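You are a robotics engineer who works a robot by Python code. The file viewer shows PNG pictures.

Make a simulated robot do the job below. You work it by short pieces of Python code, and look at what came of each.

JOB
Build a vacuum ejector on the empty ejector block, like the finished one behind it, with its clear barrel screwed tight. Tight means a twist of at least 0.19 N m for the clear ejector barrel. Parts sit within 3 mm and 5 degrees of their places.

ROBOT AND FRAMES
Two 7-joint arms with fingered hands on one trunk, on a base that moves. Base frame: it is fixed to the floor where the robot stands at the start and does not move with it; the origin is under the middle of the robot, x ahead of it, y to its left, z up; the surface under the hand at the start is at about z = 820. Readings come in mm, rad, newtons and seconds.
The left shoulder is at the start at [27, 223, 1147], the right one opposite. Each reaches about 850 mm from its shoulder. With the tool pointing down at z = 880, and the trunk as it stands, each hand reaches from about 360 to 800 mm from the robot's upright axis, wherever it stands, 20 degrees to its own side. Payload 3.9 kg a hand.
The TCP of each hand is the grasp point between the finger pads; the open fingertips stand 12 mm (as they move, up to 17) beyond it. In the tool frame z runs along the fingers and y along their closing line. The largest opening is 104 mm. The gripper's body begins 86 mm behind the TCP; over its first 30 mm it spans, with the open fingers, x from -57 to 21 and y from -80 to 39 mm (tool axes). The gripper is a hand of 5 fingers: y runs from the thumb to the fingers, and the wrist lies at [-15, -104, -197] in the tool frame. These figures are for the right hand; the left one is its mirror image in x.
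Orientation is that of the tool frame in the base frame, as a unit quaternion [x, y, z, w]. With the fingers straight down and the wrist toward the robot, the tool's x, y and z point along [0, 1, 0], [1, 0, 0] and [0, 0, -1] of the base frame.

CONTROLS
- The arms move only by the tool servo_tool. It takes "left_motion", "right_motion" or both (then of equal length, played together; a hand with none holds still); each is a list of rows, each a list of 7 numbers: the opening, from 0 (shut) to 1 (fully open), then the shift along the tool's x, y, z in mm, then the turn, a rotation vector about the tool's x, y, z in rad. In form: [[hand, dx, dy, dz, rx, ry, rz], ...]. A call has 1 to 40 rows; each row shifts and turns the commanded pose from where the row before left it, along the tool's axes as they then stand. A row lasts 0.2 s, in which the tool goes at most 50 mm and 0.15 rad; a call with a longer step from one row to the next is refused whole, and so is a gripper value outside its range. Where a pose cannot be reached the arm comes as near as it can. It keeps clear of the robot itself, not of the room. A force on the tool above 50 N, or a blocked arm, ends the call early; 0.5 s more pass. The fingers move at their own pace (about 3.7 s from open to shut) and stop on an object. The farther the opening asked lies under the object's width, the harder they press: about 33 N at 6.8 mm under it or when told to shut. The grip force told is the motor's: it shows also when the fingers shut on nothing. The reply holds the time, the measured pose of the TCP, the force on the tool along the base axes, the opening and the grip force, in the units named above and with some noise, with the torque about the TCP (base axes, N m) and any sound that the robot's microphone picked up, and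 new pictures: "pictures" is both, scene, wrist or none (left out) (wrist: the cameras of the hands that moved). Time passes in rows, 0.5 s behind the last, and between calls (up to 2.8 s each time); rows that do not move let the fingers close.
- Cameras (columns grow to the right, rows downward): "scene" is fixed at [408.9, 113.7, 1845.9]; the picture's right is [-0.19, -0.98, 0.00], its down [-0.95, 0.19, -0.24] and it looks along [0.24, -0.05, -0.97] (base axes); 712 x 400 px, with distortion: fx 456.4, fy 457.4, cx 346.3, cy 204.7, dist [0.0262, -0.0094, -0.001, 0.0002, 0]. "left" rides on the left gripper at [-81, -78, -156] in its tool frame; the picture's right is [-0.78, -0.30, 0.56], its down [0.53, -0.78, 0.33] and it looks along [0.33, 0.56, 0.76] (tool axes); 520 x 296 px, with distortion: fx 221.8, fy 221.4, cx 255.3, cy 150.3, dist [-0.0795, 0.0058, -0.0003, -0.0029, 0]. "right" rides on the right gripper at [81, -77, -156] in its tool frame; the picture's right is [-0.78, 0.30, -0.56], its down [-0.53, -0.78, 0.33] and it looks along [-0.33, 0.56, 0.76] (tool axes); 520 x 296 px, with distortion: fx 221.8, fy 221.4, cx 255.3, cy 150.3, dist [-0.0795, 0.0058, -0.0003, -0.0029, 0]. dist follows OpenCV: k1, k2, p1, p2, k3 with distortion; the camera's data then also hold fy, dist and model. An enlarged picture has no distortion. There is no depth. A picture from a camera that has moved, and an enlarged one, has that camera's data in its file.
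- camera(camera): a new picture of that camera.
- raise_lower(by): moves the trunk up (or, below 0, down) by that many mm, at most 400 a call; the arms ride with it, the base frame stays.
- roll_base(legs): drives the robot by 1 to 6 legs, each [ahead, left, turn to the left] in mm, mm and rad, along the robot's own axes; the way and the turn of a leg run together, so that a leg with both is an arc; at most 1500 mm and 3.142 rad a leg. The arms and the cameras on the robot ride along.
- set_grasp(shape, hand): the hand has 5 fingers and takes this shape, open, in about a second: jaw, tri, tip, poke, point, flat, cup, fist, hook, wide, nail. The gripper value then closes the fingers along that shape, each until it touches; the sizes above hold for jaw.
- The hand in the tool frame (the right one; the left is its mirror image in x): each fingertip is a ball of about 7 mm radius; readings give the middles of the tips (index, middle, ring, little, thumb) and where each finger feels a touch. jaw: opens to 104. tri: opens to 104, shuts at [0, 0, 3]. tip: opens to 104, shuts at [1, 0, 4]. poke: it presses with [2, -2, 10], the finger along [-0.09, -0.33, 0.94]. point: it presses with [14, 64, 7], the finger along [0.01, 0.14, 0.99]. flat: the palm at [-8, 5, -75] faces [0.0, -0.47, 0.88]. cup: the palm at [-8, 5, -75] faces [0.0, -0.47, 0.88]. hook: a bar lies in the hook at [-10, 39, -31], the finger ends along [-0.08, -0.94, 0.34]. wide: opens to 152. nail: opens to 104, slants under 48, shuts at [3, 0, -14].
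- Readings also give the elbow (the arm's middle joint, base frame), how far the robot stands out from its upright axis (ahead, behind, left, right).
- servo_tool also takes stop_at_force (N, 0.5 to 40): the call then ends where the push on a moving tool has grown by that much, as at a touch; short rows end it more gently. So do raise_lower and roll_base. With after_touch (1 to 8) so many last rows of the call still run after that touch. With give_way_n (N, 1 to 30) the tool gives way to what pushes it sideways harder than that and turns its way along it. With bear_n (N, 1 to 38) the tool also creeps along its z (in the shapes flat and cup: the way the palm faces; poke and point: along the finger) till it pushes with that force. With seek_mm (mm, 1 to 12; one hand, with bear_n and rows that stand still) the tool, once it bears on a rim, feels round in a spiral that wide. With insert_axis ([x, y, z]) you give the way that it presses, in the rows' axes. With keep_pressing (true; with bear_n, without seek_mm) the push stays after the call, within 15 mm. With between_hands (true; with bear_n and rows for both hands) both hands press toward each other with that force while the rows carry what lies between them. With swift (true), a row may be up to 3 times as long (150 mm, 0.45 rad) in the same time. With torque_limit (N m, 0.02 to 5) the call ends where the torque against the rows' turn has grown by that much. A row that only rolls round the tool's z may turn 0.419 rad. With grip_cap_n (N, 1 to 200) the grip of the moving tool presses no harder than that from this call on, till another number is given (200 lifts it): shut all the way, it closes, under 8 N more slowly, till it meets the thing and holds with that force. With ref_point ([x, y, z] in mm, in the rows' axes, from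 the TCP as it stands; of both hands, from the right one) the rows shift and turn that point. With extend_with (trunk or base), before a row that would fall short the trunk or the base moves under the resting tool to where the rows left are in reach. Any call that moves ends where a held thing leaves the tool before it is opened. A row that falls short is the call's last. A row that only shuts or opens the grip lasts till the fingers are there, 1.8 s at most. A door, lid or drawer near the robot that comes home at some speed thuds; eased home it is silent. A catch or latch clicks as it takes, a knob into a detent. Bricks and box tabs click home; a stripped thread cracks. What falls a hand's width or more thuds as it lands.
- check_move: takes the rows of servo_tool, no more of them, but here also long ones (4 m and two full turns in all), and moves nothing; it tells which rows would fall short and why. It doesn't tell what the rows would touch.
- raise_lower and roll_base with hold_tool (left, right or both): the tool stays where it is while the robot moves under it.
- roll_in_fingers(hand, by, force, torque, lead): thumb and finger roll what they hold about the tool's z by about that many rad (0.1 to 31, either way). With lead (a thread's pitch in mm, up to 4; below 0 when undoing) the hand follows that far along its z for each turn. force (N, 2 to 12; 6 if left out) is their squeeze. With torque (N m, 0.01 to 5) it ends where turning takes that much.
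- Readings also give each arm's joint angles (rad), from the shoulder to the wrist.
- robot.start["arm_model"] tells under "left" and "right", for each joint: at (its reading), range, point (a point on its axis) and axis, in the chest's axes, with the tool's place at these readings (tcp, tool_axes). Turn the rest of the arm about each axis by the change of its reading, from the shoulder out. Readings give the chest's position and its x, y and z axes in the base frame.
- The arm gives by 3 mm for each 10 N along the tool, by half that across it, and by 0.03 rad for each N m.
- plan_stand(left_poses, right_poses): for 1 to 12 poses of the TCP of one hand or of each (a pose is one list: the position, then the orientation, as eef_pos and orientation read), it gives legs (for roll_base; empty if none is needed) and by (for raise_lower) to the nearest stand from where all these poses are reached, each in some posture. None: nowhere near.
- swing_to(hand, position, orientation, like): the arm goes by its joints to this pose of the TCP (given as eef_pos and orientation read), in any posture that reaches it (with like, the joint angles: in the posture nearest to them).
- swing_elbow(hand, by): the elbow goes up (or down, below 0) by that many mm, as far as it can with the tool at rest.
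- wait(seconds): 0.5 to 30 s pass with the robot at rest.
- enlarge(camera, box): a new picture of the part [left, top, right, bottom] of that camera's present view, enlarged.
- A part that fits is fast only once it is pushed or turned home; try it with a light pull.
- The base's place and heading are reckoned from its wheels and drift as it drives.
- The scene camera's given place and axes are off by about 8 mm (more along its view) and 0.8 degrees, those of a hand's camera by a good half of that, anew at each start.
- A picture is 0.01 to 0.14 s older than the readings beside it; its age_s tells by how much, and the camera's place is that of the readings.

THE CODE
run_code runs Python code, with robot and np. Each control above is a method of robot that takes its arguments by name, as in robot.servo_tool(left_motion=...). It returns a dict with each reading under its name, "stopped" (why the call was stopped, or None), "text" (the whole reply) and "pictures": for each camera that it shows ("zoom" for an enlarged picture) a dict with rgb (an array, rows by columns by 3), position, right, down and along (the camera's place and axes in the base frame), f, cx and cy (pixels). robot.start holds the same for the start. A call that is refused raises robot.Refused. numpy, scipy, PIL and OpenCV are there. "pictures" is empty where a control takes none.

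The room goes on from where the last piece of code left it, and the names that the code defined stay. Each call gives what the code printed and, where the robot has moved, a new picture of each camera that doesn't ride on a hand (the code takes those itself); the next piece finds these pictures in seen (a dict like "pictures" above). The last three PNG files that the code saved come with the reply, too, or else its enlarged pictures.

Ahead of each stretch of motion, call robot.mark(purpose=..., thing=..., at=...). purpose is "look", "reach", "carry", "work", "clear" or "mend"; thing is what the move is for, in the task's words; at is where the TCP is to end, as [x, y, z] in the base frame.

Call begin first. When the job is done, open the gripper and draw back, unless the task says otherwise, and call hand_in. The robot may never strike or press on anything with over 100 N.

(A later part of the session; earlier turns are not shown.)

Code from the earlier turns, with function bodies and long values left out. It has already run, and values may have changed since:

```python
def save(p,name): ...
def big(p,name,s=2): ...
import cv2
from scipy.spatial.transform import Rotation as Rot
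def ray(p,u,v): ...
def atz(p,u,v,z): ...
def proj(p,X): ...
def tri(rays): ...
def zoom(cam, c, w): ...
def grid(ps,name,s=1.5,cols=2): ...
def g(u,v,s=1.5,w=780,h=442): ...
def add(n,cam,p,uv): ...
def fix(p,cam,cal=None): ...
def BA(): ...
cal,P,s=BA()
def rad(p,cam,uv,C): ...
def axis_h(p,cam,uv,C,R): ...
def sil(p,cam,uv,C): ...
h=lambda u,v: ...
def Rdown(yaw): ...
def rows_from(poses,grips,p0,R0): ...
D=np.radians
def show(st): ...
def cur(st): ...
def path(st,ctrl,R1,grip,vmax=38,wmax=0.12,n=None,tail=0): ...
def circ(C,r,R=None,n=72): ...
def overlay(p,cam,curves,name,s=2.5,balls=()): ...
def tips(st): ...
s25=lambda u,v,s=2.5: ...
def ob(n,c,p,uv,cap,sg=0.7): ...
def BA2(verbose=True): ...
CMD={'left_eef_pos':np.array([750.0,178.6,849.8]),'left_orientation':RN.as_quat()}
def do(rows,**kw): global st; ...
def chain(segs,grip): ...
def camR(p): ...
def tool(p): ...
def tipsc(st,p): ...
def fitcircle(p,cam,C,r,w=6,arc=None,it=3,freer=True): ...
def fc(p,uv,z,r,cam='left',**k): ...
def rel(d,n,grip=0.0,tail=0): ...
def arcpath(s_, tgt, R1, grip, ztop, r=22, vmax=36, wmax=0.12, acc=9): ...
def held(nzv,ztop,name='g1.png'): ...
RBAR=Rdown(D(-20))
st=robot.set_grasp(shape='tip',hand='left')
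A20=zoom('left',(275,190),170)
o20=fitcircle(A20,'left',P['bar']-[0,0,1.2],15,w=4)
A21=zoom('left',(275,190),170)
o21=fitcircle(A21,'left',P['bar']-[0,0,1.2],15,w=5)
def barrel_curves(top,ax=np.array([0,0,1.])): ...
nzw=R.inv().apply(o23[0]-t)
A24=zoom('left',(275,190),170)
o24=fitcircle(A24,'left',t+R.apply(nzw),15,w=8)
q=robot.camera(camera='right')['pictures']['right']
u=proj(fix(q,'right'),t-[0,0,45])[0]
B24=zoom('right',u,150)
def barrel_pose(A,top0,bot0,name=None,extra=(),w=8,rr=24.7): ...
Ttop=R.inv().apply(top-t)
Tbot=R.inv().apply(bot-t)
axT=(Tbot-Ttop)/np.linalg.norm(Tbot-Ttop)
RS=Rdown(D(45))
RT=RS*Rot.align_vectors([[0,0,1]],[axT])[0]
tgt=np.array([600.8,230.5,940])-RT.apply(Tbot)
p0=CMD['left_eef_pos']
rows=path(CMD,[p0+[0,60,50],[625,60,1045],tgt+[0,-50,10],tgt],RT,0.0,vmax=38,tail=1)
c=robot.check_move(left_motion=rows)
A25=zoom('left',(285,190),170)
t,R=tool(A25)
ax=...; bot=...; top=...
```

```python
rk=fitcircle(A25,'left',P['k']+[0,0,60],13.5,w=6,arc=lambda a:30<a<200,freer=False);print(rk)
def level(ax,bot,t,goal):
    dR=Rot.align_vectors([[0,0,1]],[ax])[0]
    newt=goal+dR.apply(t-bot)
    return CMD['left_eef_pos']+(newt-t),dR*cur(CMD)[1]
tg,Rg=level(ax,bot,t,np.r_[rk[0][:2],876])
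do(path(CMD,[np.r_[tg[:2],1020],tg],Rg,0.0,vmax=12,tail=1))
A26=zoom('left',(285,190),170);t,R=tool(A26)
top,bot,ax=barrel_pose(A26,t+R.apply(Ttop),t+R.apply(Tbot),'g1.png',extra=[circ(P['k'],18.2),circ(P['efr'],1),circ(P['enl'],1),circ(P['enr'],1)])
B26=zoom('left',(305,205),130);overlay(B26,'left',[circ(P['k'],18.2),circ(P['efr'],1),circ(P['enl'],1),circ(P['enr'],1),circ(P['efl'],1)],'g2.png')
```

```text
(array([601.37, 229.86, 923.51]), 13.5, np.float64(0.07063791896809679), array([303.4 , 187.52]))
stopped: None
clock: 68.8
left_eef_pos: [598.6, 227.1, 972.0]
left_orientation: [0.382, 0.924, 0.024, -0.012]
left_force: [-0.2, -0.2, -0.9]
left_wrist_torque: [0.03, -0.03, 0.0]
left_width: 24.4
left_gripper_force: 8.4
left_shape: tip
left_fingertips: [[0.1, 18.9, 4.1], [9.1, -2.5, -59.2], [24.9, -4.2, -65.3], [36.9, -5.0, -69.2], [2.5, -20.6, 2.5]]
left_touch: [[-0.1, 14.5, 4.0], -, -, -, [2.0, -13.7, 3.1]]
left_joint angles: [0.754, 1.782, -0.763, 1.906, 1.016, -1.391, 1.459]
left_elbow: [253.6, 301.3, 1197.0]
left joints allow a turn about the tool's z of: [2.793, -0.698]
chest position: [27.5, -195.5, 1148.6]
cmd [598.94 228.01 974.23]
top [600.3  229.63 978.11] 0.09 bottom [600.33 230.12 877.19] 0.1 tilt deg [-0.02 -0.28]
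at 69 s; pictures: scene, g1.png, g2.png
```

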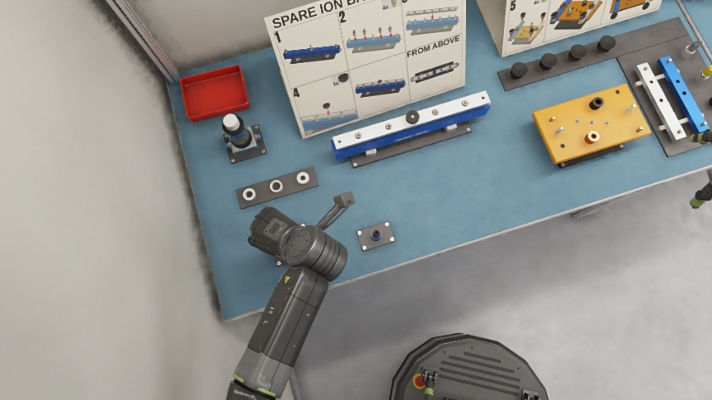

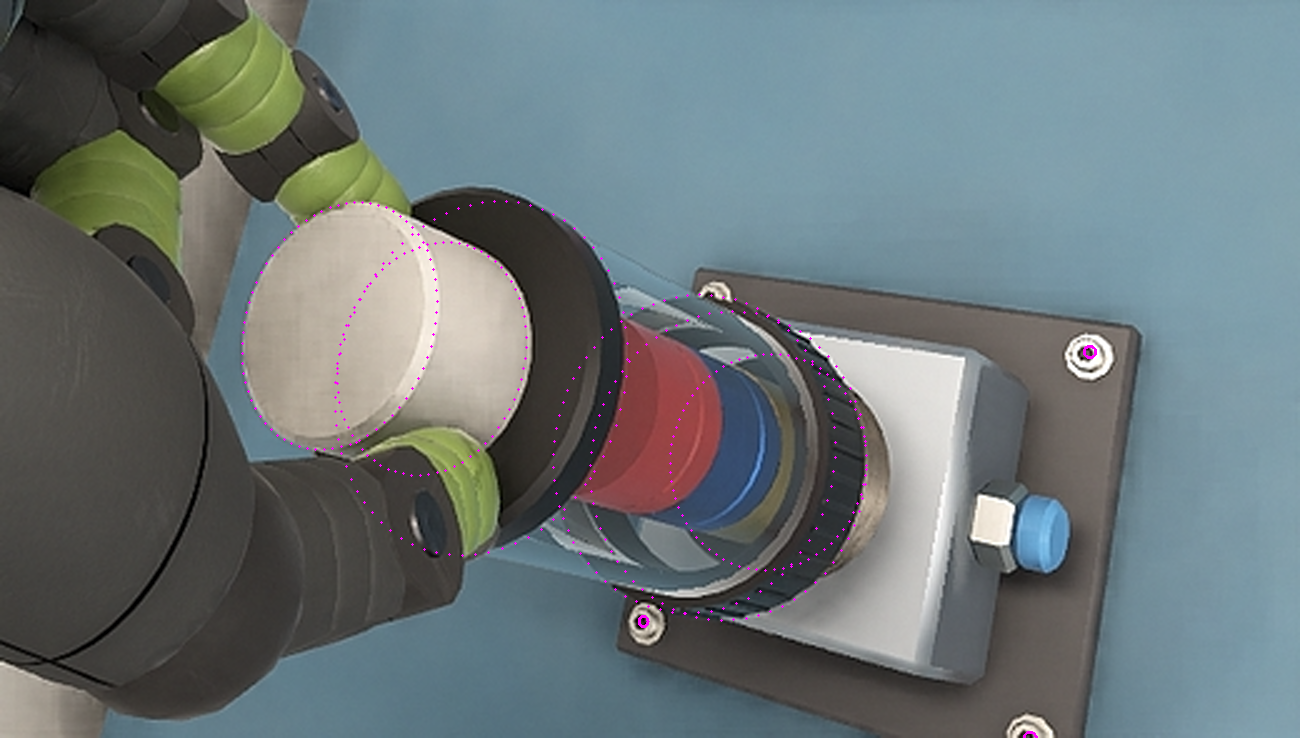

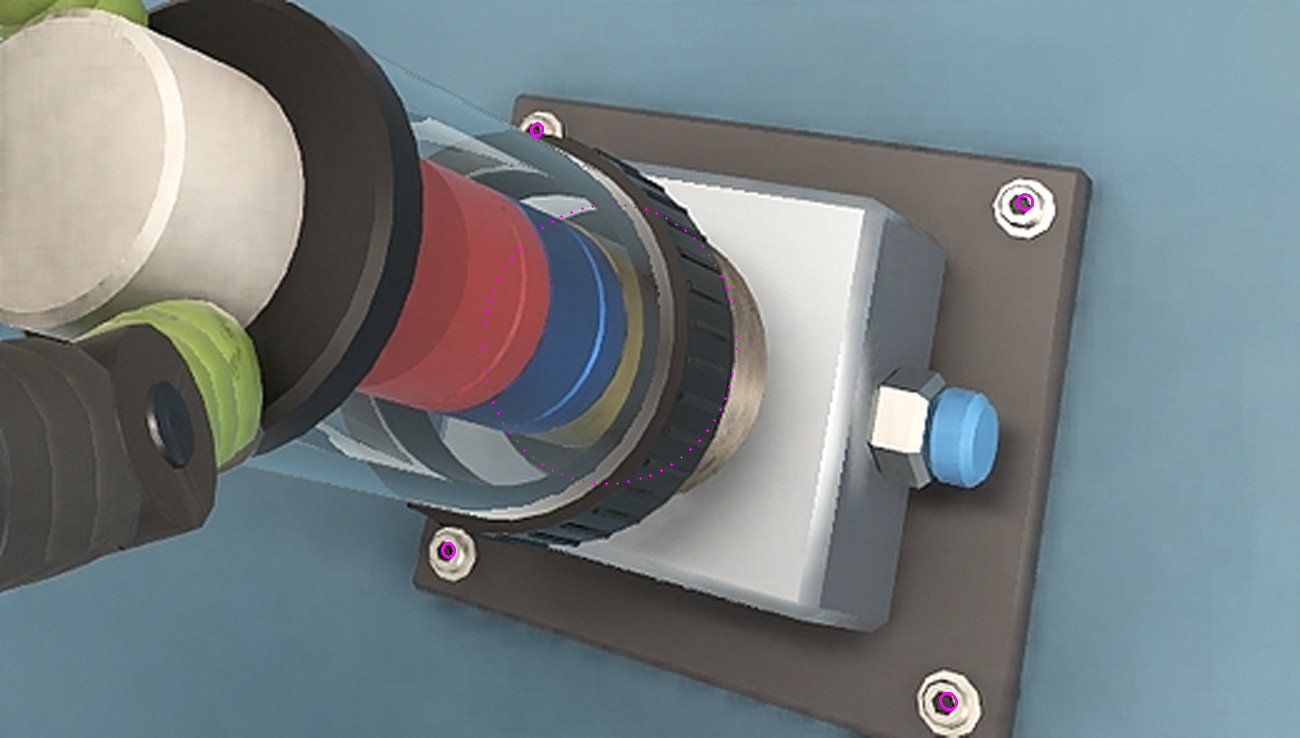

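```python
do(rel([2.3,-0.1,-6],2)+rel([0,0,-20],8),stop_at_force=3)
def look(name='g1.png'):
    A=zoom('left',(285,190),170);t,R=tool(A)
    r_=barrel_pose(A,t+R.apply(Ttop),t+R.apply(Tbot),name,extra=[circ(P['efr'],1),circ(P['enl'],1),circ(P['enr'],1)]);return A,t,R,r_
A27,t,R,(top,bot,ax)=look()
```

```text
stopped: stopped in row 7 (left hand): the force on the tool changed by as much as was asked; the commanded pose now lies on the row's line, as far along as the tool got
clock: 70.8
left_eef_pos: [603.5, 226.9, 960.8]
left_orientation: [0.382, 0.924, 0.024, -0.012]
left_force: [0.0, 0.0, -0.4]
left_wrist_torque: [-0.02, 0.01, 0.02]
left_width: 25.0
left_gripper_force: 8.6
left_shape: tip
left_fingertips: [[0.1, 18.9, 4.1], [9.1, -2.5, -59.2], [24.9, -4.2, -65.3], [36.9, -5.0, -69.2], [-1.5, -20.0, 2.9]]
left_touch: [[-0.2, 13.6, 4.0], -, -, -, [-0.4, -14.4, 3.1]]
left_joint angles: [0.74, 1.765, -0.778, 1.894, 0.995, -1.372, 1.473]
left_elbow: [257.0, 301.2, 1192.7]
left joints allow a turn about the tool's z of: [2.793, -0.698]
chest position: [27.4, -195.5, 1148.6]
stopped in row 7 (left hand): the force on the tool changed by as much as was asked; the commanded pose now lies on the row's line, as far along as the tool got
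cmd [603.5 226.9 960.8]
top [604.21 228.63 965.77] 0.09 bottom [604.97 228.6  864.85] 0.07 tilt deg [-0.43  0.02]
at 71 s; pictures: scene, g1.png
```

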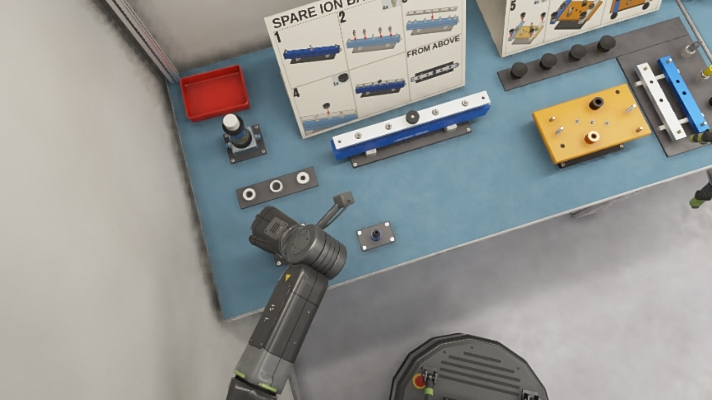

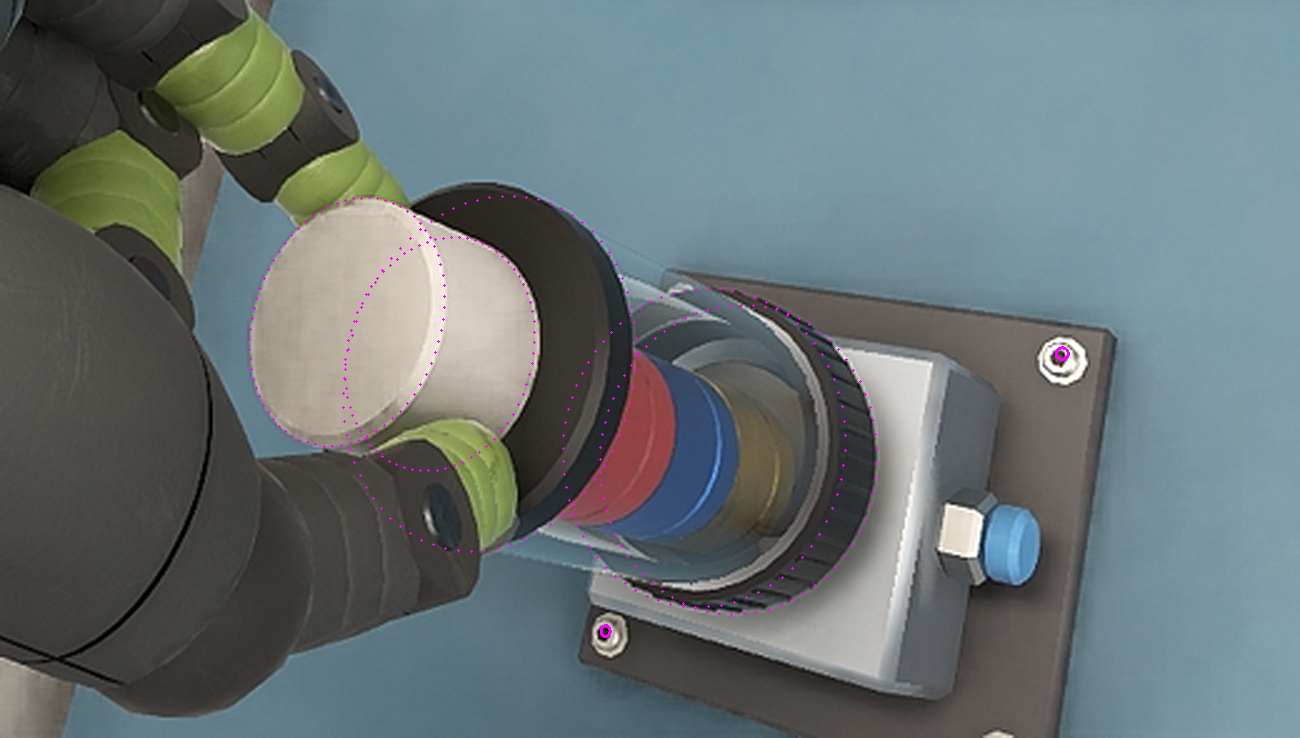

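```python
do(rel([-1.6,0.9,0.3],1,tail=1))
A28,t,R,(top,bot,ax)=look()
```

```text
stopped: None
clock: 71.3
left_eef_pos: [600.6, 226.5, 960.2]
left_orientation: [0.382, 0.924, 0.024, -0.012]
left_force: [0.4, -0.6, -0.1]
left_wrist_torque: [0.01, 0.0, -0.01]
left_width: 24.9
left_gripper_force: 8.9
left_shape: tip
left_fingertips: [[0.1, 18.9, 4.1], [9.1, -2.5, -59.2], [24.9, -4.2, -65.3], [36.9, -5.0, -69.2], [-0.1, -19.6, 2.8]]
left_touch: [[-0.4, 14.3, 4.1], -, -, -, [-0.1, -15.1, 3.5]]
left_joint angles: [0.74, 1.773, -0.785, 1.901, 0.998, -1.365, 1.478]
left_elbow: [252.0, 298.3, 1197.3]
left joints allow a turn about the tool's z of: [2.793, -0.698]
chest position: [27.2, -195.6, 1148.6]
cmd [601.9 227.8 961.1]
top [601.7  229.56 966.75] 0.07 bottom [604.38 228.76 865.82] 0.09 tilt deg [-1.52  0.45]
at 71 s; pictures: scene, g1.png
```

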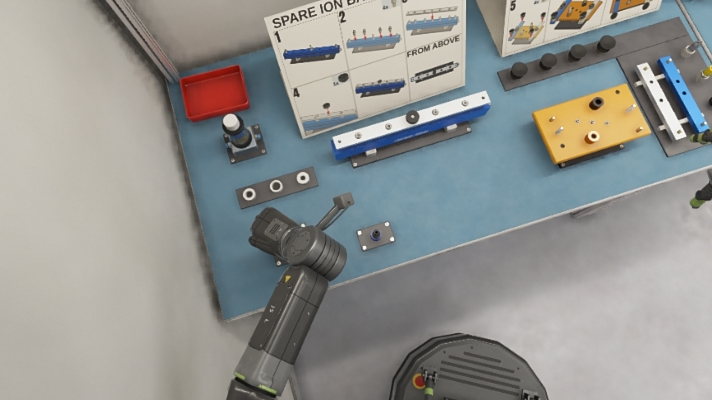

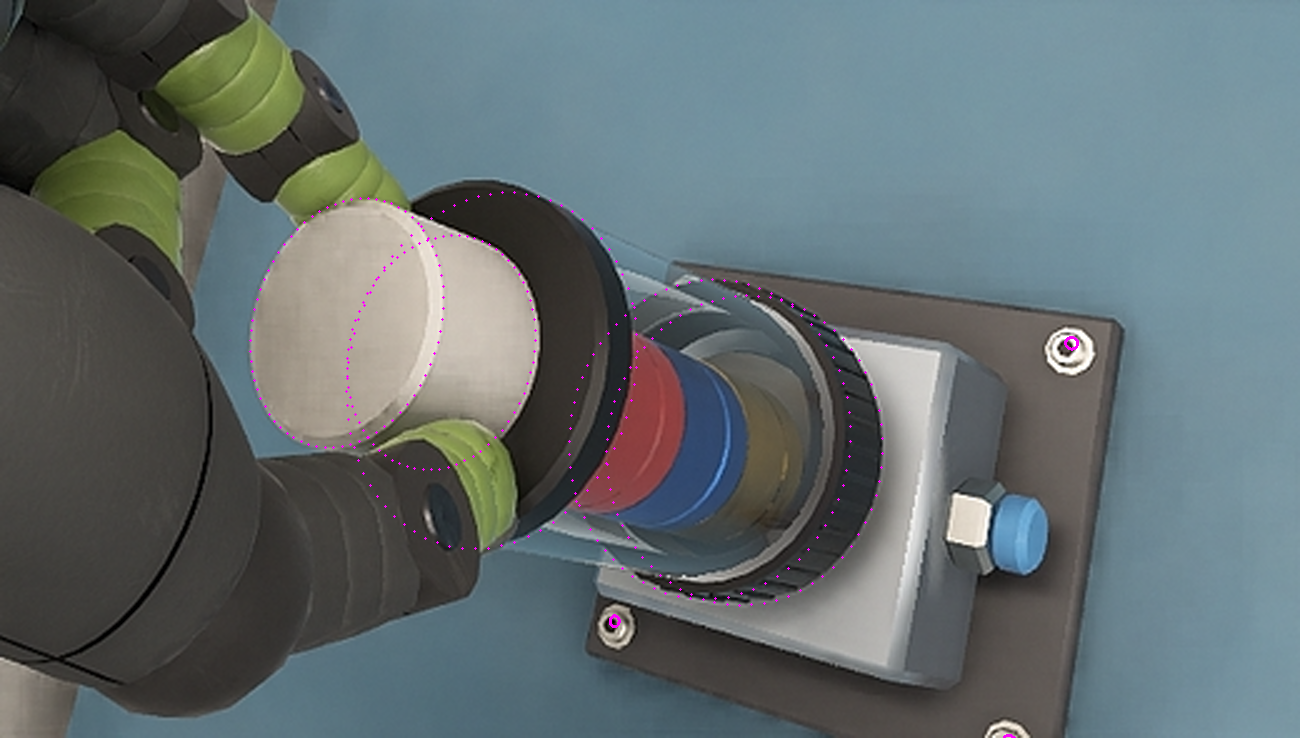

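```python
do(rel([0.3,0,2.5],1,tail=1))
A29,t,R,(top,bot,ax)=look()
```

```text
stopped: None
clock: 71.8
left_eef_pos: [598.3, 227.4, 962.8]
left_orientation: [0.382, 0.924, 0.024, -0.012]
left_force: [-0.6, -0.5, -1.5]
left_wrist_torque: [0.0, -0.02, 0.0]
left_width: 24.5
left_gripper_force: 8.9
left_shape: tip
left_fingertips: [[0.1, 18.9, 4.1], [9.1, -2.5, -59.2], [24.9, -4.2, -65.3], [36.9, -5.0, -69.2], [-0.1, -19.6, 2.8]]
left_touch: [[-0.3, 14.1, 4.0], -, -, -, [-0.9, -14.5, 3.2]]
left_joint angles: [0.742, 1.778, -0.782, 1.904, 1.004, -1.368, 1.477]
left_elbow: [252.7, 301.5, 1197.3]
left joints allow a turn about the tool's z of: [2.793, -0.698]
chest position: [27.4, -195.4, 1148.6]
cmd [602.2 227.8 963.6]
top [600.78 228.83 968.14] 0.08 bottom [602.13 228.76 867.22] 0.09 tilt deg [-0.77  0.04]
at 72 s; pictures: scene, g1.png
```

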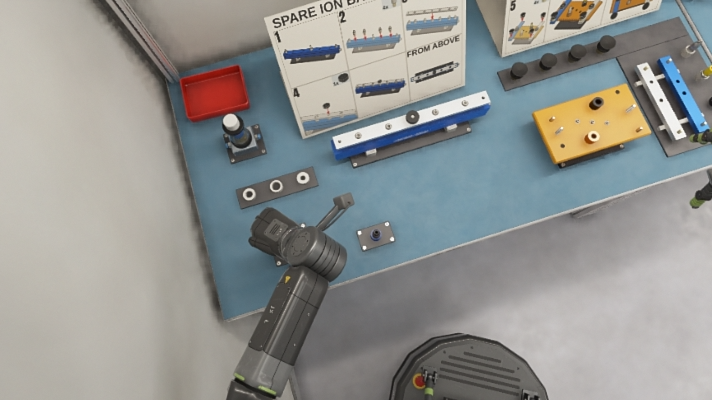

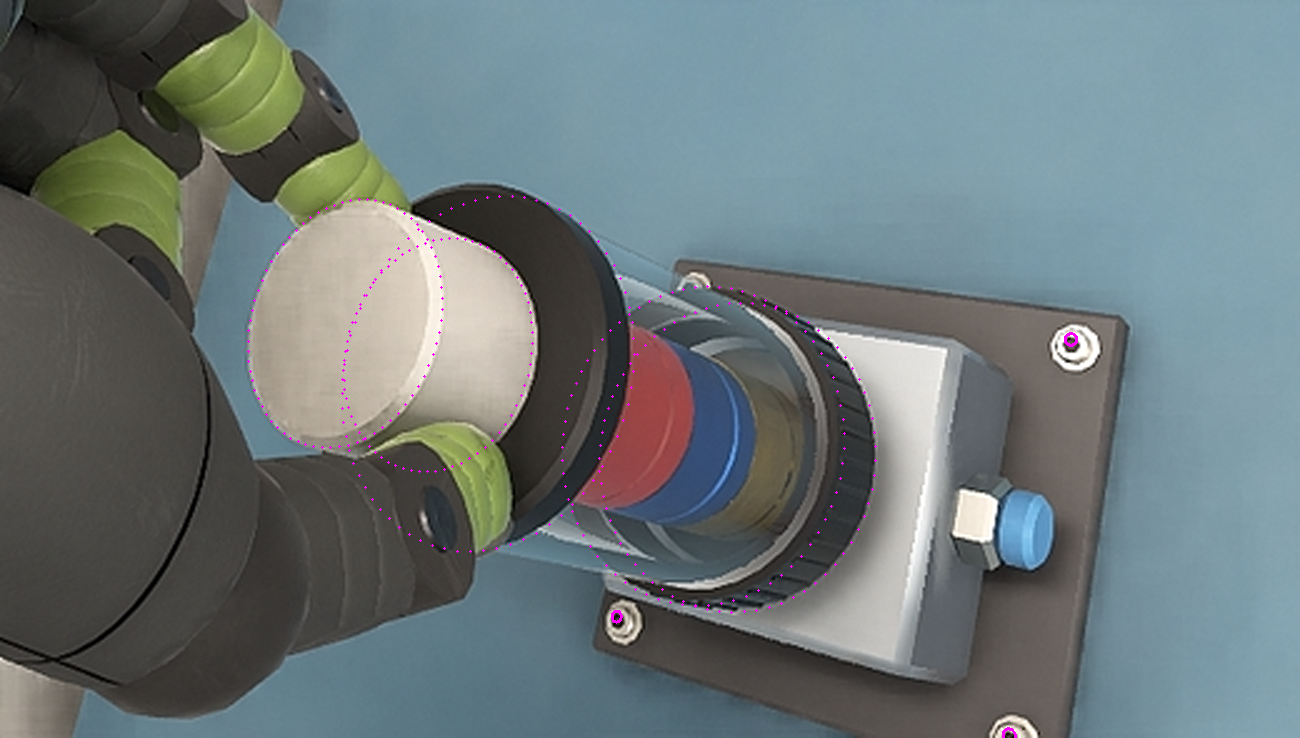

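```python
do(rel([0,0,-14],7),stop_at_force=3)
A30,t,R,(top,bot,ax)=look()
```

```text
stopped: stopped in row 7 (left hand): the force on the tool changed by as much as was asked; the commanded pose now lies on the row's line, as far along as the tool got
clock: 73.9
left_eef_pos: [600.5, 228.8, 953.3]
left_orientation: [0.382, 0.924, 0.024, -0.012]
left_force: [1.0, 0.7, -0.6]
left_wrist_torque: [0.02, 0.02, 0.02]
left_width: 24.5
left_gripper_force: 8.1
left_shape: tip
left_fingertips: [[0.1, 18.9, 4.1], [9.1, -2.5, -59.2], [24.9, -4.2, -65.3], [36.9, -5.0, -69.2], [0.9, -20.4, 2.4]]
left_touch: [[0.7, 14.9, 4.4], -, -, -, [1.4, -14.5, 3.2]]
left_joint angles: [0.731, 1.772, -0.799, 1.902, 0.988, -1.351, 1.494]
left_elbow: [252.2, 299.5, 1195.1]
left joints allow a turn about the tool's z of: [2.793, -0.698]
chest position: [27.5, -195.3, 1148.6]
stopped in row 7 (left hand): the force on the tool changed by as much as was asked; the commanded pose now lies on the row's line, as far along as the tool got
cmd [600.5 228.8 953.3]
top [600.92 230.24 958.39] 0.05 bottom [601.21 229.97 857.47] 0.07 tilt deg [-0.17  0.16]
at 74 s; pictures: scene, g1.png
```

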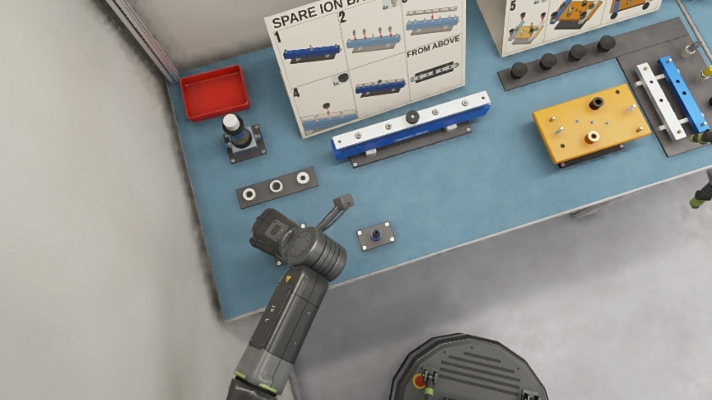

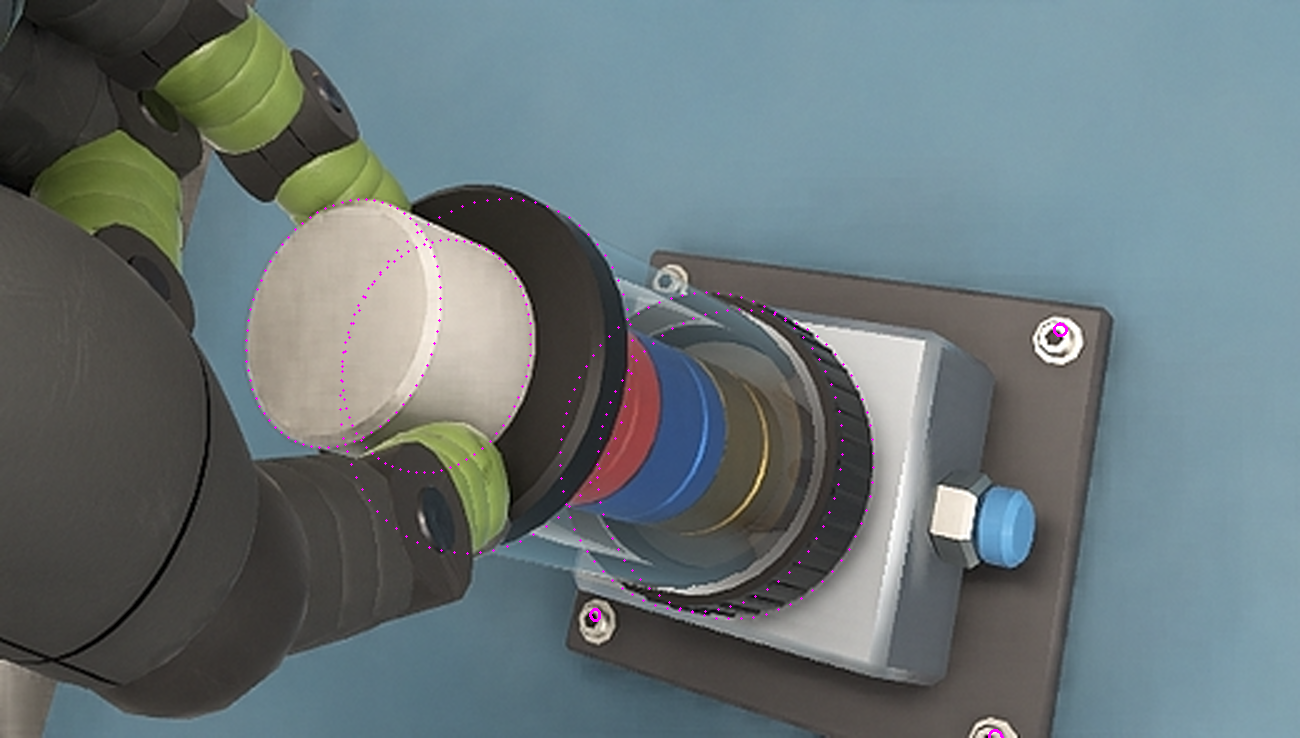

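```python
robot.mark(purpose='work',thing='clear ejector barrel',at=[600.5,231,950])
d=(top+bot)/2-t;d[2]=-1.0;print(d)
do(path(CMD,[CMD['left_eef_pos']+d],RS,0.37,n=3,tail=1))
A31=zoom('left',(285,190),170);t,R=tool(A31)
top,bot,ax=barrel_pose(A31,top,bot,'g1.png',extra=[circ(P['efr'],1),circ(P['enl'],1),circ(P['enr'],1)]);print(R.inv().apply(top-t))
assert np.linalg.norm(R.inv().apply(top-t)[:2])<3 and ax[2]>np.cos(D(2))
st=robot.roll_in_fingers(hand='left',by=2.0,force=6,torque=0.1,lead=2.0);show(st)
A32=zoom('left',(285,190),170);t,R=tool(A32)
top,bot,ax=barrel_pose(A32,top,bot,'g2.png',extra=[circ(P['efr'],1),circ(P['enl'],1),circ(P['enr'],1)]);print(R.inv().apply(top-t))
```

```text
[ 0.38  3.33 -1.  ]
stopped: None
clock: 75.1
left_eef_pos: [600.2, 230.2, 952.0]
left_orientation: [0.382, 0.924, -0.002, 0.001]
left_force: [-0.1, -0.4, 0.0]
left_wrist_torque: [-0.01, -0.01, 0.01]
left_width: 39.0
left_gripper_force: 0.1
left_shape: tip
left_fingertips: [[0.4, 26.5, 3.5], [9.0, -3.7, -49.7], [24.5, -7.3, -58.8], [37.1, -8.1, -63.9], [1.3, -27.4, 3.2]]
left_joint angles: [0.742, 1.799, -0.826, 1.88, 1.047, -1.278, 1.482]
left_elbow: [247.6, 302.8, 1200.3]
left joints allow a turn about the tool's z of: [2.793, -0.873]
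chest position: [27.3, -195.6, 1148.6]
cmd [600.88 232.13 952.3 ]
top [601.68 229.53 958.39] 0.07 bottom [602.13 229.81 857.47] 0.06 tilt deg [-0.26 -0.16]
[ 0.05 -0.11 -7.2 ]
stopped: None
clock: 90.5
left_eef_pos: [600.0, 230.4, 952.0]
left_orientation: [0.382, 0.924, -0.002, 0.001]
left_force: [-0.3, -0.2, -0.3]
left_mean force: [-0.1, -0.13, 1.03]
left_wrist_torque: [0.02, -0.01, -0.01]
left_width: 33.3
left_gripper_force: 0.0
left_shape: tip
left_fingertips: [[0.0, 24.0, 4.0], [8.6, -1.2, -50.6], [25.6, -5.4, -59.5], [37.7, -7.4, -64.6], [-0.3, -26.9, 3.8]]
left_joint angles: [0.742, 1.801, -0.829, 1.88, 1.047, -1.274, 1.484]
left_elbow: [247.6, 302.8, 1200.3]
chest position: [27.3, -195.5, 1148.6]
fingers rolled: 1.99
strokes: 6
top [601.44 228.65 958.39] 0.06 bottom [601.64 229.19 857.47] 0.08 tilt deg [-0.11 -0.3 ]
[-0.73 -0.49 -7.66]
at 90 s; pictures: scene, g1.png, g2.png
```

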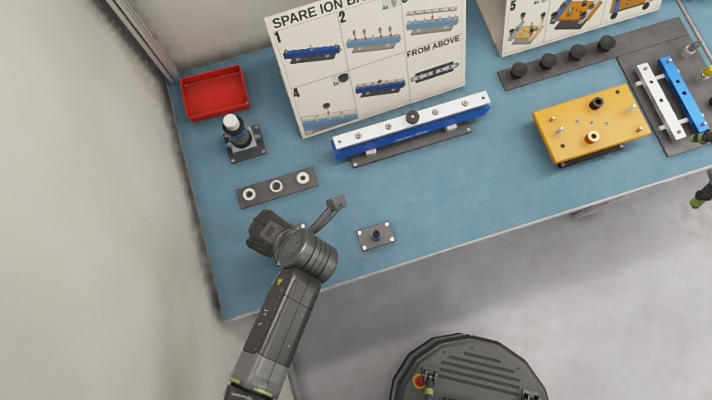

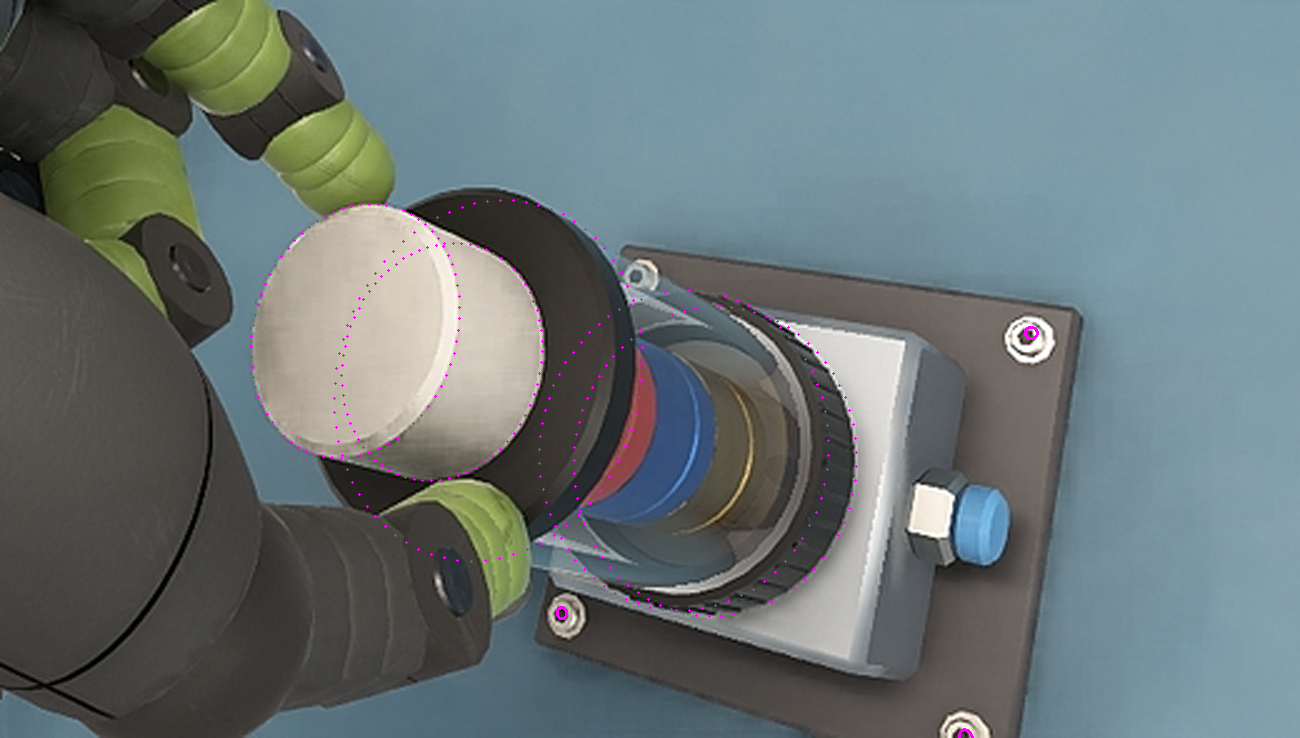

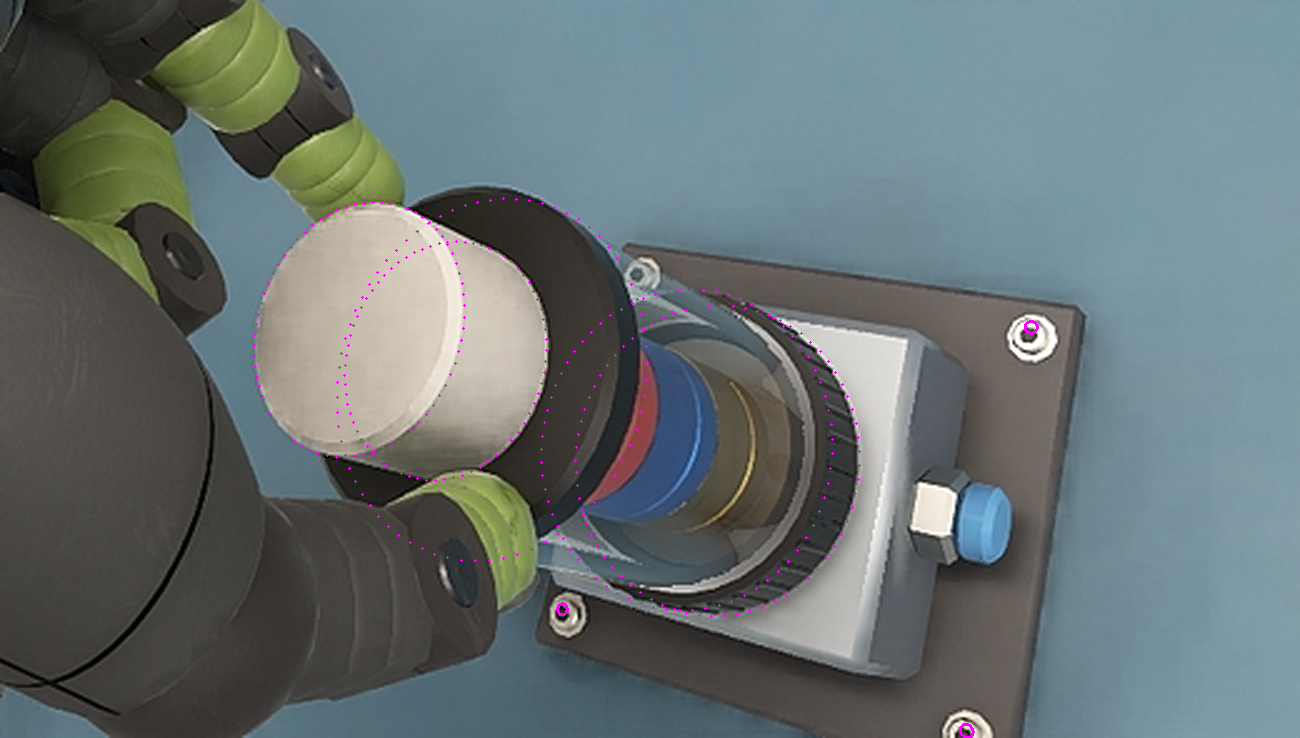

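```python
def ringgap(A,ref=None):
    # rectify to the block's top plane, register against the reference, then fit the ring
    q=fix(A,'left');xs=np.arange(-60,60,0.125);G=np.stack(np.meshgrid(xs,xs,indexing='ij'),-1)
    X=np.concatenate([G+P['k'][:2],np.full(G.shape[:2]+(1,),853.0)],-1)
    uv=proj(q,X.reshape(-1,3)).reshape(G.shape).astype(np.float32)
    im=cv2.remap(cv2.cvtColor(A['rgb'],cv2.COLOR_RGB2GRAY),uv[...,0],uv[...,1],cv2.INTER_CUBIC).astype(np.float32)
    rr=np.linalg.norm(G,axis=-1);mask=((rr>28)&(rr<50)&(G[...,1]<5)).astype(np.uint8)
    W=np.eye(2,3,dtype=np.float32)
    if ref is not None: _,W=cv2.findTransformECC(ref,im,W,cv2.MOTION_TRANSLATION,(3,100,1e-6),mask,9)
    sh=np.array([W[1,2],W[0,2]])*0.125
    tp,bt,ax_=barrel_pose(A,np.r_[601.7+sh[0],229.3+sh[1],HT],np.r_[602+sh[0],229.7+sh[1],HT-100.9],w=5)
    out=[]
    for X_ in (tp,bt):
        c=AX0+sh;d=X_-q['position'];s_=(c-q['position'][:2])@d[:2]/(d[:2]@d[:2]);out.append(q['position'][2]+s_*d[2])
    print('shift',sh,'heights',np.round(out,2));return im
HT=958.4;AX0=np.array([602.2,229.7])
REF=ringgap(A31);_=ringgap(A32,REF)
```

```text
top [601.68 229.52 958.4 ] 0.07 bottom [602.13 229.81 857.5 ] 0.07 tilt deg [-0.25 -0.16]
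shift [0. 0.] heights [958.18 857.73]
top [601.44 228.64 958.4 ] 0.07 bottom [601.64 229.17 857.5 ] 0.08 tilt deg [-0.11 -0.3 ]
shift [-0.49 -0.48] heights [957.67 857.41]
at 90 s; pictures: none, as the robot has not moved
```

```python
st=robot.roll_in_fingers(hand='left',by=12.0,force=7,torque=0.1,lead=1.5);show(st)
A33=zoom('left',(285,190),170);HT=956;_=ringgap(A33,REF);big(A33,'g1.png',2);print(tool(A33)[0])
```

```text
stopped: the twist at the wrist rose to the torque asked for
clock: 126.8
left_eef_pos: [600.4, 230.4, 948.5]
left_orientation: [0.382, 0.924, -0.002, 0.001]
left_force: [0.3, -0.3, -0.3]
left_mean force: [-0.37, -0.23, 0.06]
left_wrist_torque: [-0.01, 0.0, 0.01]
left_width: 31.9
left_gripper_force: 0.0
left_shape: tip
left_fingertips: [[-8.1, 21.1, 3.2], [8.2, -2.6, -51.4], [25.6, -5.4, -59.5], [36.2, -6.7, -65.5], [8.2, -24.4, 3.0]]
left_joint angles: [0.738, 1.801, -0.834, 1.88, 1.044, -1.269, 1.487]
left_elbow: [247.6, 302.8, 1200.3]
chest position: [27.3, -195.5, 1148.6]
fingers rolled: 11.537
strokes: 17
stopped: the twist at the wrist rose to the torque asked for
top [600.83 229.37 956.  ] 0.08 bottom [601.1  229.99 855.1 ] 0.08 tilt deg [-0.15 -0.35]
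shift [-1.07  0.77] heights [954.6  854.08]
[600.57 230.63 949.36]
at 127 s; pictures: scene, g1.png
```

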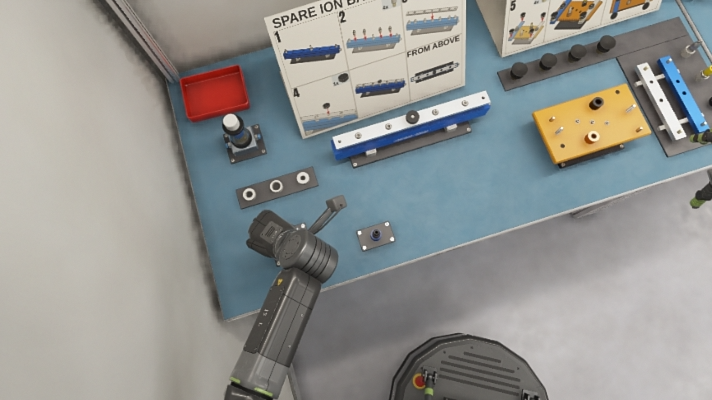

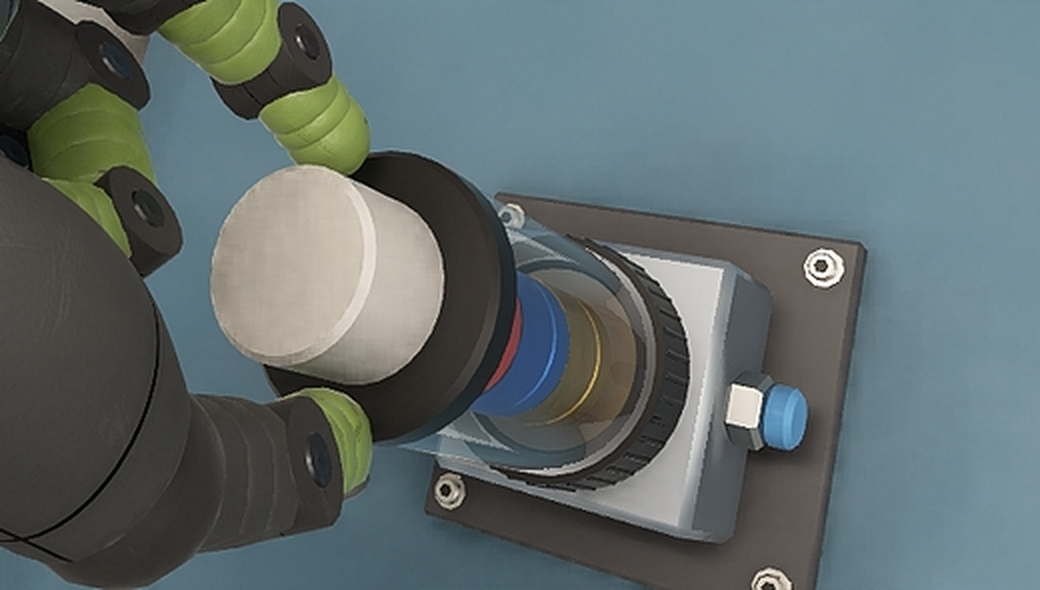

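```python
CMD['left_eef_pos']=cur(st)[0]
do([[0,0,0,0,0,0,0]]*2,grip_cap_n=22)
print(robot.check_move(left_motion=[[0,0,0,0,0,0,0.04]]*20)['text'])
A34=zoom('left',(285,190),170);big(A34,'g1.png',2)
```

```text
stopped: None
clock: 128.6
left_eef_pos: [600.2, 230.5, 948.5]
left_orientation: [0.382, 0.924, -0.002, 0.001]
left_force: [-1.5, 0.4, -0.8]
left_mean force: [-0.55, 0.04, 0.08]
left_wrist_torque: [0.02, 0.01, -0.02]
left_width: 21.5
left_gripper_force: 22.2
left_shape: tip
left_fingertips: [[-1.2, 16.9, 4.6], [8.7, -2.9, -54.9], [25.4, -6.8, -61.1], [35.8, -7.1, -66.9], [-0.4, -21.2, 2.7]]
left_touch: [[0.2, 13.1, 4.3], -, -, -, [0.1, -15.8, 3.5]]
left_joint angles: [0.738, 1.801, -0.834, 1.881, 1.044, -1.269, 1.489]
left_elbow: [247.6, 302.8, 1200.3]
left joints allow a turn about the tool's z of: [2.793, -0.873]
chest position: [27.2, -195.3, 1148.6]
cmd [600.4 230.4 948.5]
every row is in reach
left fingertips at the last pose, as now bent (base frame): [[618.0, 230.0, 944.0], [598.0, 240.0, 1003.0], [594.0, 256.0, 1010.0], [594.0, 267.0, 1015.0], [580.0, 231.0, 945.0]]
at 129 s; pictures: scene, g1.png
```

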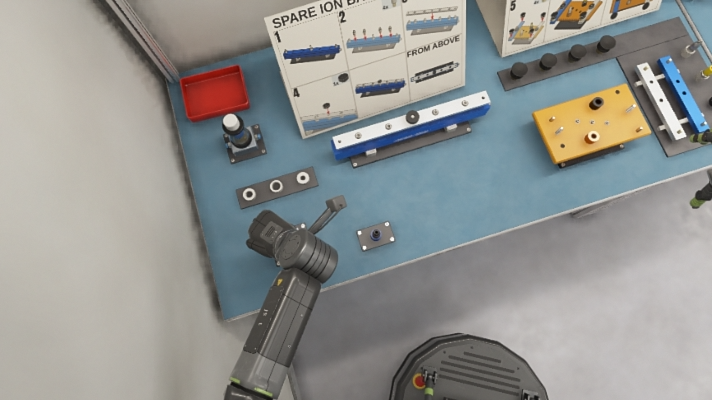

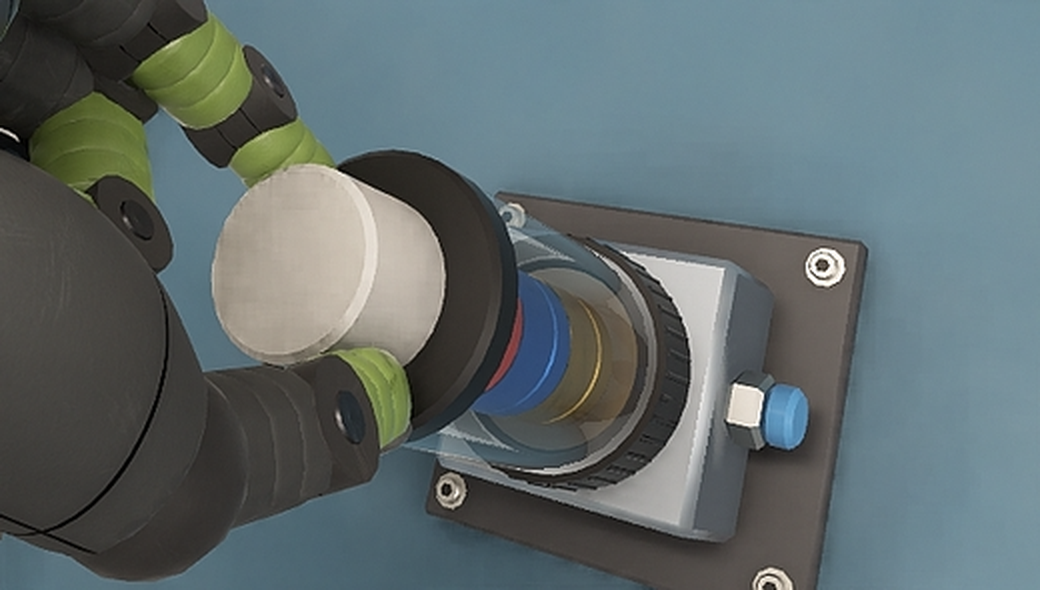

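```python
Sw=zoom('scene',(275,350),170);big(Sw,'g1.png',2)
am=robot.start['arm_model']['left']
def fk(q,st):
    pts=np.array(am['point']+[am['tcp']],float);axs=np.array(am['axis'],float);TA=np.array(am['tool_axes'],float)
    for i in range(7):
        Ri=Rot.from_rotvec(axs[i]/np.linalg.norm(axs[i])*(q[i]-am['at'][i]))
        pts[i+1:]=pts[i]+Ri.apply(pts[i+1:]-pts[i]);TA=Ri.apply(TA)
        if i<6: axs[i+1:]=Ri.apply(axs[i+1:])
    Cx=np.array(st['chest axes']);return pts@Cx+st['chest position'],TA@Cx
pts,_=fk(st['left_joint angles'],st);print(pts);print(st['stands out'])
Sh,El,Wr,Tc=pts[1],pts[3],pts[5],pts[7];a_=np.linalg.norm(El-Sh);b_=np.linalg.norm(Wr-El)
for th in (0,0.2,0.4,0.6,0.8,1.0,1.3):
    W_=Tc+Rot.from_euler('z',-th).apply(Wr-Tc);e=W_-Sh;Ld=np.linalg.norm(e);e/=Ld;x_=(a_*a_-b_*b_+Ld*Ld)/2/Ld;r_=np.sqrt(a_*a_-x_*x_)
    nrm=np.array([-0.11,1,0])/np.hypot(0.11,1);v=nrm-(nrm@e)*e;v/=np.linalg.norm(v);E=Sh+x_*e+r_*v;print(th,E,'to bench-edge line',(np.array([550.5,412.7,0])-E)@nrm)
```

```text
[[ 121.27  -68.05 1146.5 ]
 [ 148.1    -3.94 1146.37]
 [ 172.08   89.78 1163.59]
 [ 247.3   304.09 1201.04]
 [ 339.64  272.34 1185.48]
 [ 513.31  169.18 1147.21]
 [ 536.77  192.39 1103.18]
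 [ 598.09  231.6   949.7 ]]
[672.0, 387.0, 666.0, 409.0]
0 [ 244.77  309.7  1146.66] to bench-edge line 68.95445508580961
0.2 [ 227.51  314.51 1146.63] to bench-edge line 62.29080801562002
0.4 [ 213.49  317.68 1146.6 ] to bench-edge line 57.60427192423888
0.6 [ 203.94  319.47 1146.58] to bench-edge line 54.77415738633168
0.8 [ 199.66  320.18 1146.57] to bench-edge line 53.60065151169162
1.0 [ 200.96  319.97 1146.57] to bench-edge line 53.950869361560535
1.3 [ 212.93  317.79 1146.58] to bench-edge line 57.428602280673424
at 129 s; pictures: g1.png
```

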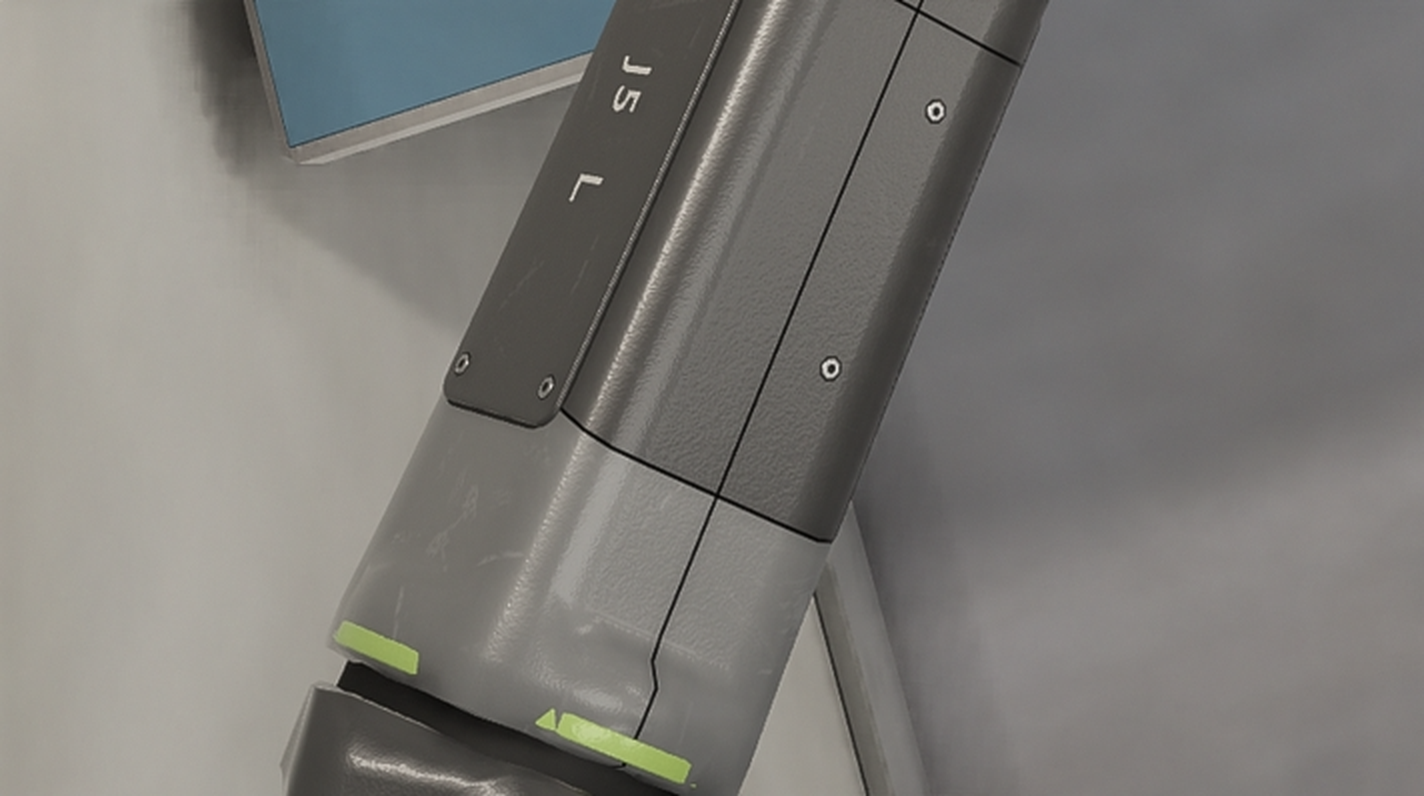

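```python
q=fix(Sw,'scene')
for n_,uv,z_ in [('floor',(930,790),0),('floor',(853,502),0),('top80',(866,790),80),('top100',(866,790),100),('top60',(866,790),60),('bench corner',(287,152),820)]:
    X=atz(q,*h(*uv),z_);print(n_,X,(X-[550.5,412.7,0])@nrm)
hd=-0.397;lv=np.array([-np.sin(hd),np.cos(hd)]);print('elbow left',(El[:2]-[36.5,-201.2])@lv,'tcp left',(Tc[:2]-[36.5,-201.2])@lv, (np.array([550.5,412.7,0])-El)@nrm)
```

```text
floor [180.67 365.76   0.  ] -6.220713859004984
floor [309.43 381.07   0.  ] -5.0777558066315365
top80 [195.61 382.33  80.  ] 8.614277269921386
top100 [198.03 379.32 100.  ] 5.361982223445111
top60 [193.19 385.33  60.  ] 11.866572316397647
bench corner [467.89 397.38 820.  ] -6.1939696098204235
elbow left 547.500117676031 tcp left 616.2773170100306 74.80356105561667
at 129 s; pictures: none, as the robot has not moved
```

```python
st=robot.swing_elbow(hand='left',by=90);show(st)
do([[0,0,0,0,0,0,0.035]]*24,torque_limit=0.25)
A35=zoom('left',(285,190),170);big(A35,'g1.png',2)
```

```text
stopped: None
clock: 130.2
left_eef_pos: [600.2, 230.4, 948.3]
left_orientation: [0.384, 0.923, -0.001, 0.001]
left_force: [-3.0, 1.2, 0.5]
left_wrist_torque: [0.02, -0.02, -0.05]
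left_width: 21.0
left_gripper_force: 21.7
left_shape: tip
left_fingertips: [[-1.2, 16.9, 4.6], [9.4, -2.5, -58.3], [24.7, -4.6, -64.9], [37.2, -5.2, -69.7], [-0.4, -21.2, 2.7]]
left_touch: [[-0.4, 12.4, 3.9], -, -, -, [0.2, -16.0, 2.7]]
left_joint angles: [0.161, 2.054, -0.541, 1.88, 1.197, -0.963, 1.648]
left_elbow: [262.4, 264.7, 1291.3]
chest position: [26.4, -195.1, 1147.5]
stopped: stopped in row 11 (left hand): the torque grew by the amount asked; the commanded pose is now the measured one
clock: 133.9
left_eef_pos: [600.0, 231.9, 948.4]
left_orientation: [0.539, 0.842, 0.0, 0.0]
left_force: [-0.7, 1.6, -0.3]
left_wrist_torque: [0.0, 0.03, 0.26]
left_width: 20.4
left_gripper_force: 21.6
left_shape: tip
left_fingertips: [[-0.3, 17.3, 3.5], [9.2, -2.5, -58.6], [24.6, -3.8, -66.4], [37.2, -5.2, -69.7], [-3.1, -19.6, 3.1]]
left_touch: [[-0.3, 12.5, 4.1], -, -, -, [-3.1, -15.0, 2.6]]
left_joint angles: [0.284, 2.098, -0.723, 1.88, 1.246, -0.663, 1.281]
left_elbow: [242.3, 267.2, 1300.2]
left joints allow a turn about the tool's z of: [0.349, -2.793]
chest position: [28.4, -196.0, 1147.0]
stopped in row 11 (left hand): the torque grew by the amount asked; the commanded pose is now the measured one
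cmd [600.  231.9 948.4]
at 134 s; pictures: scene, g1.png
```

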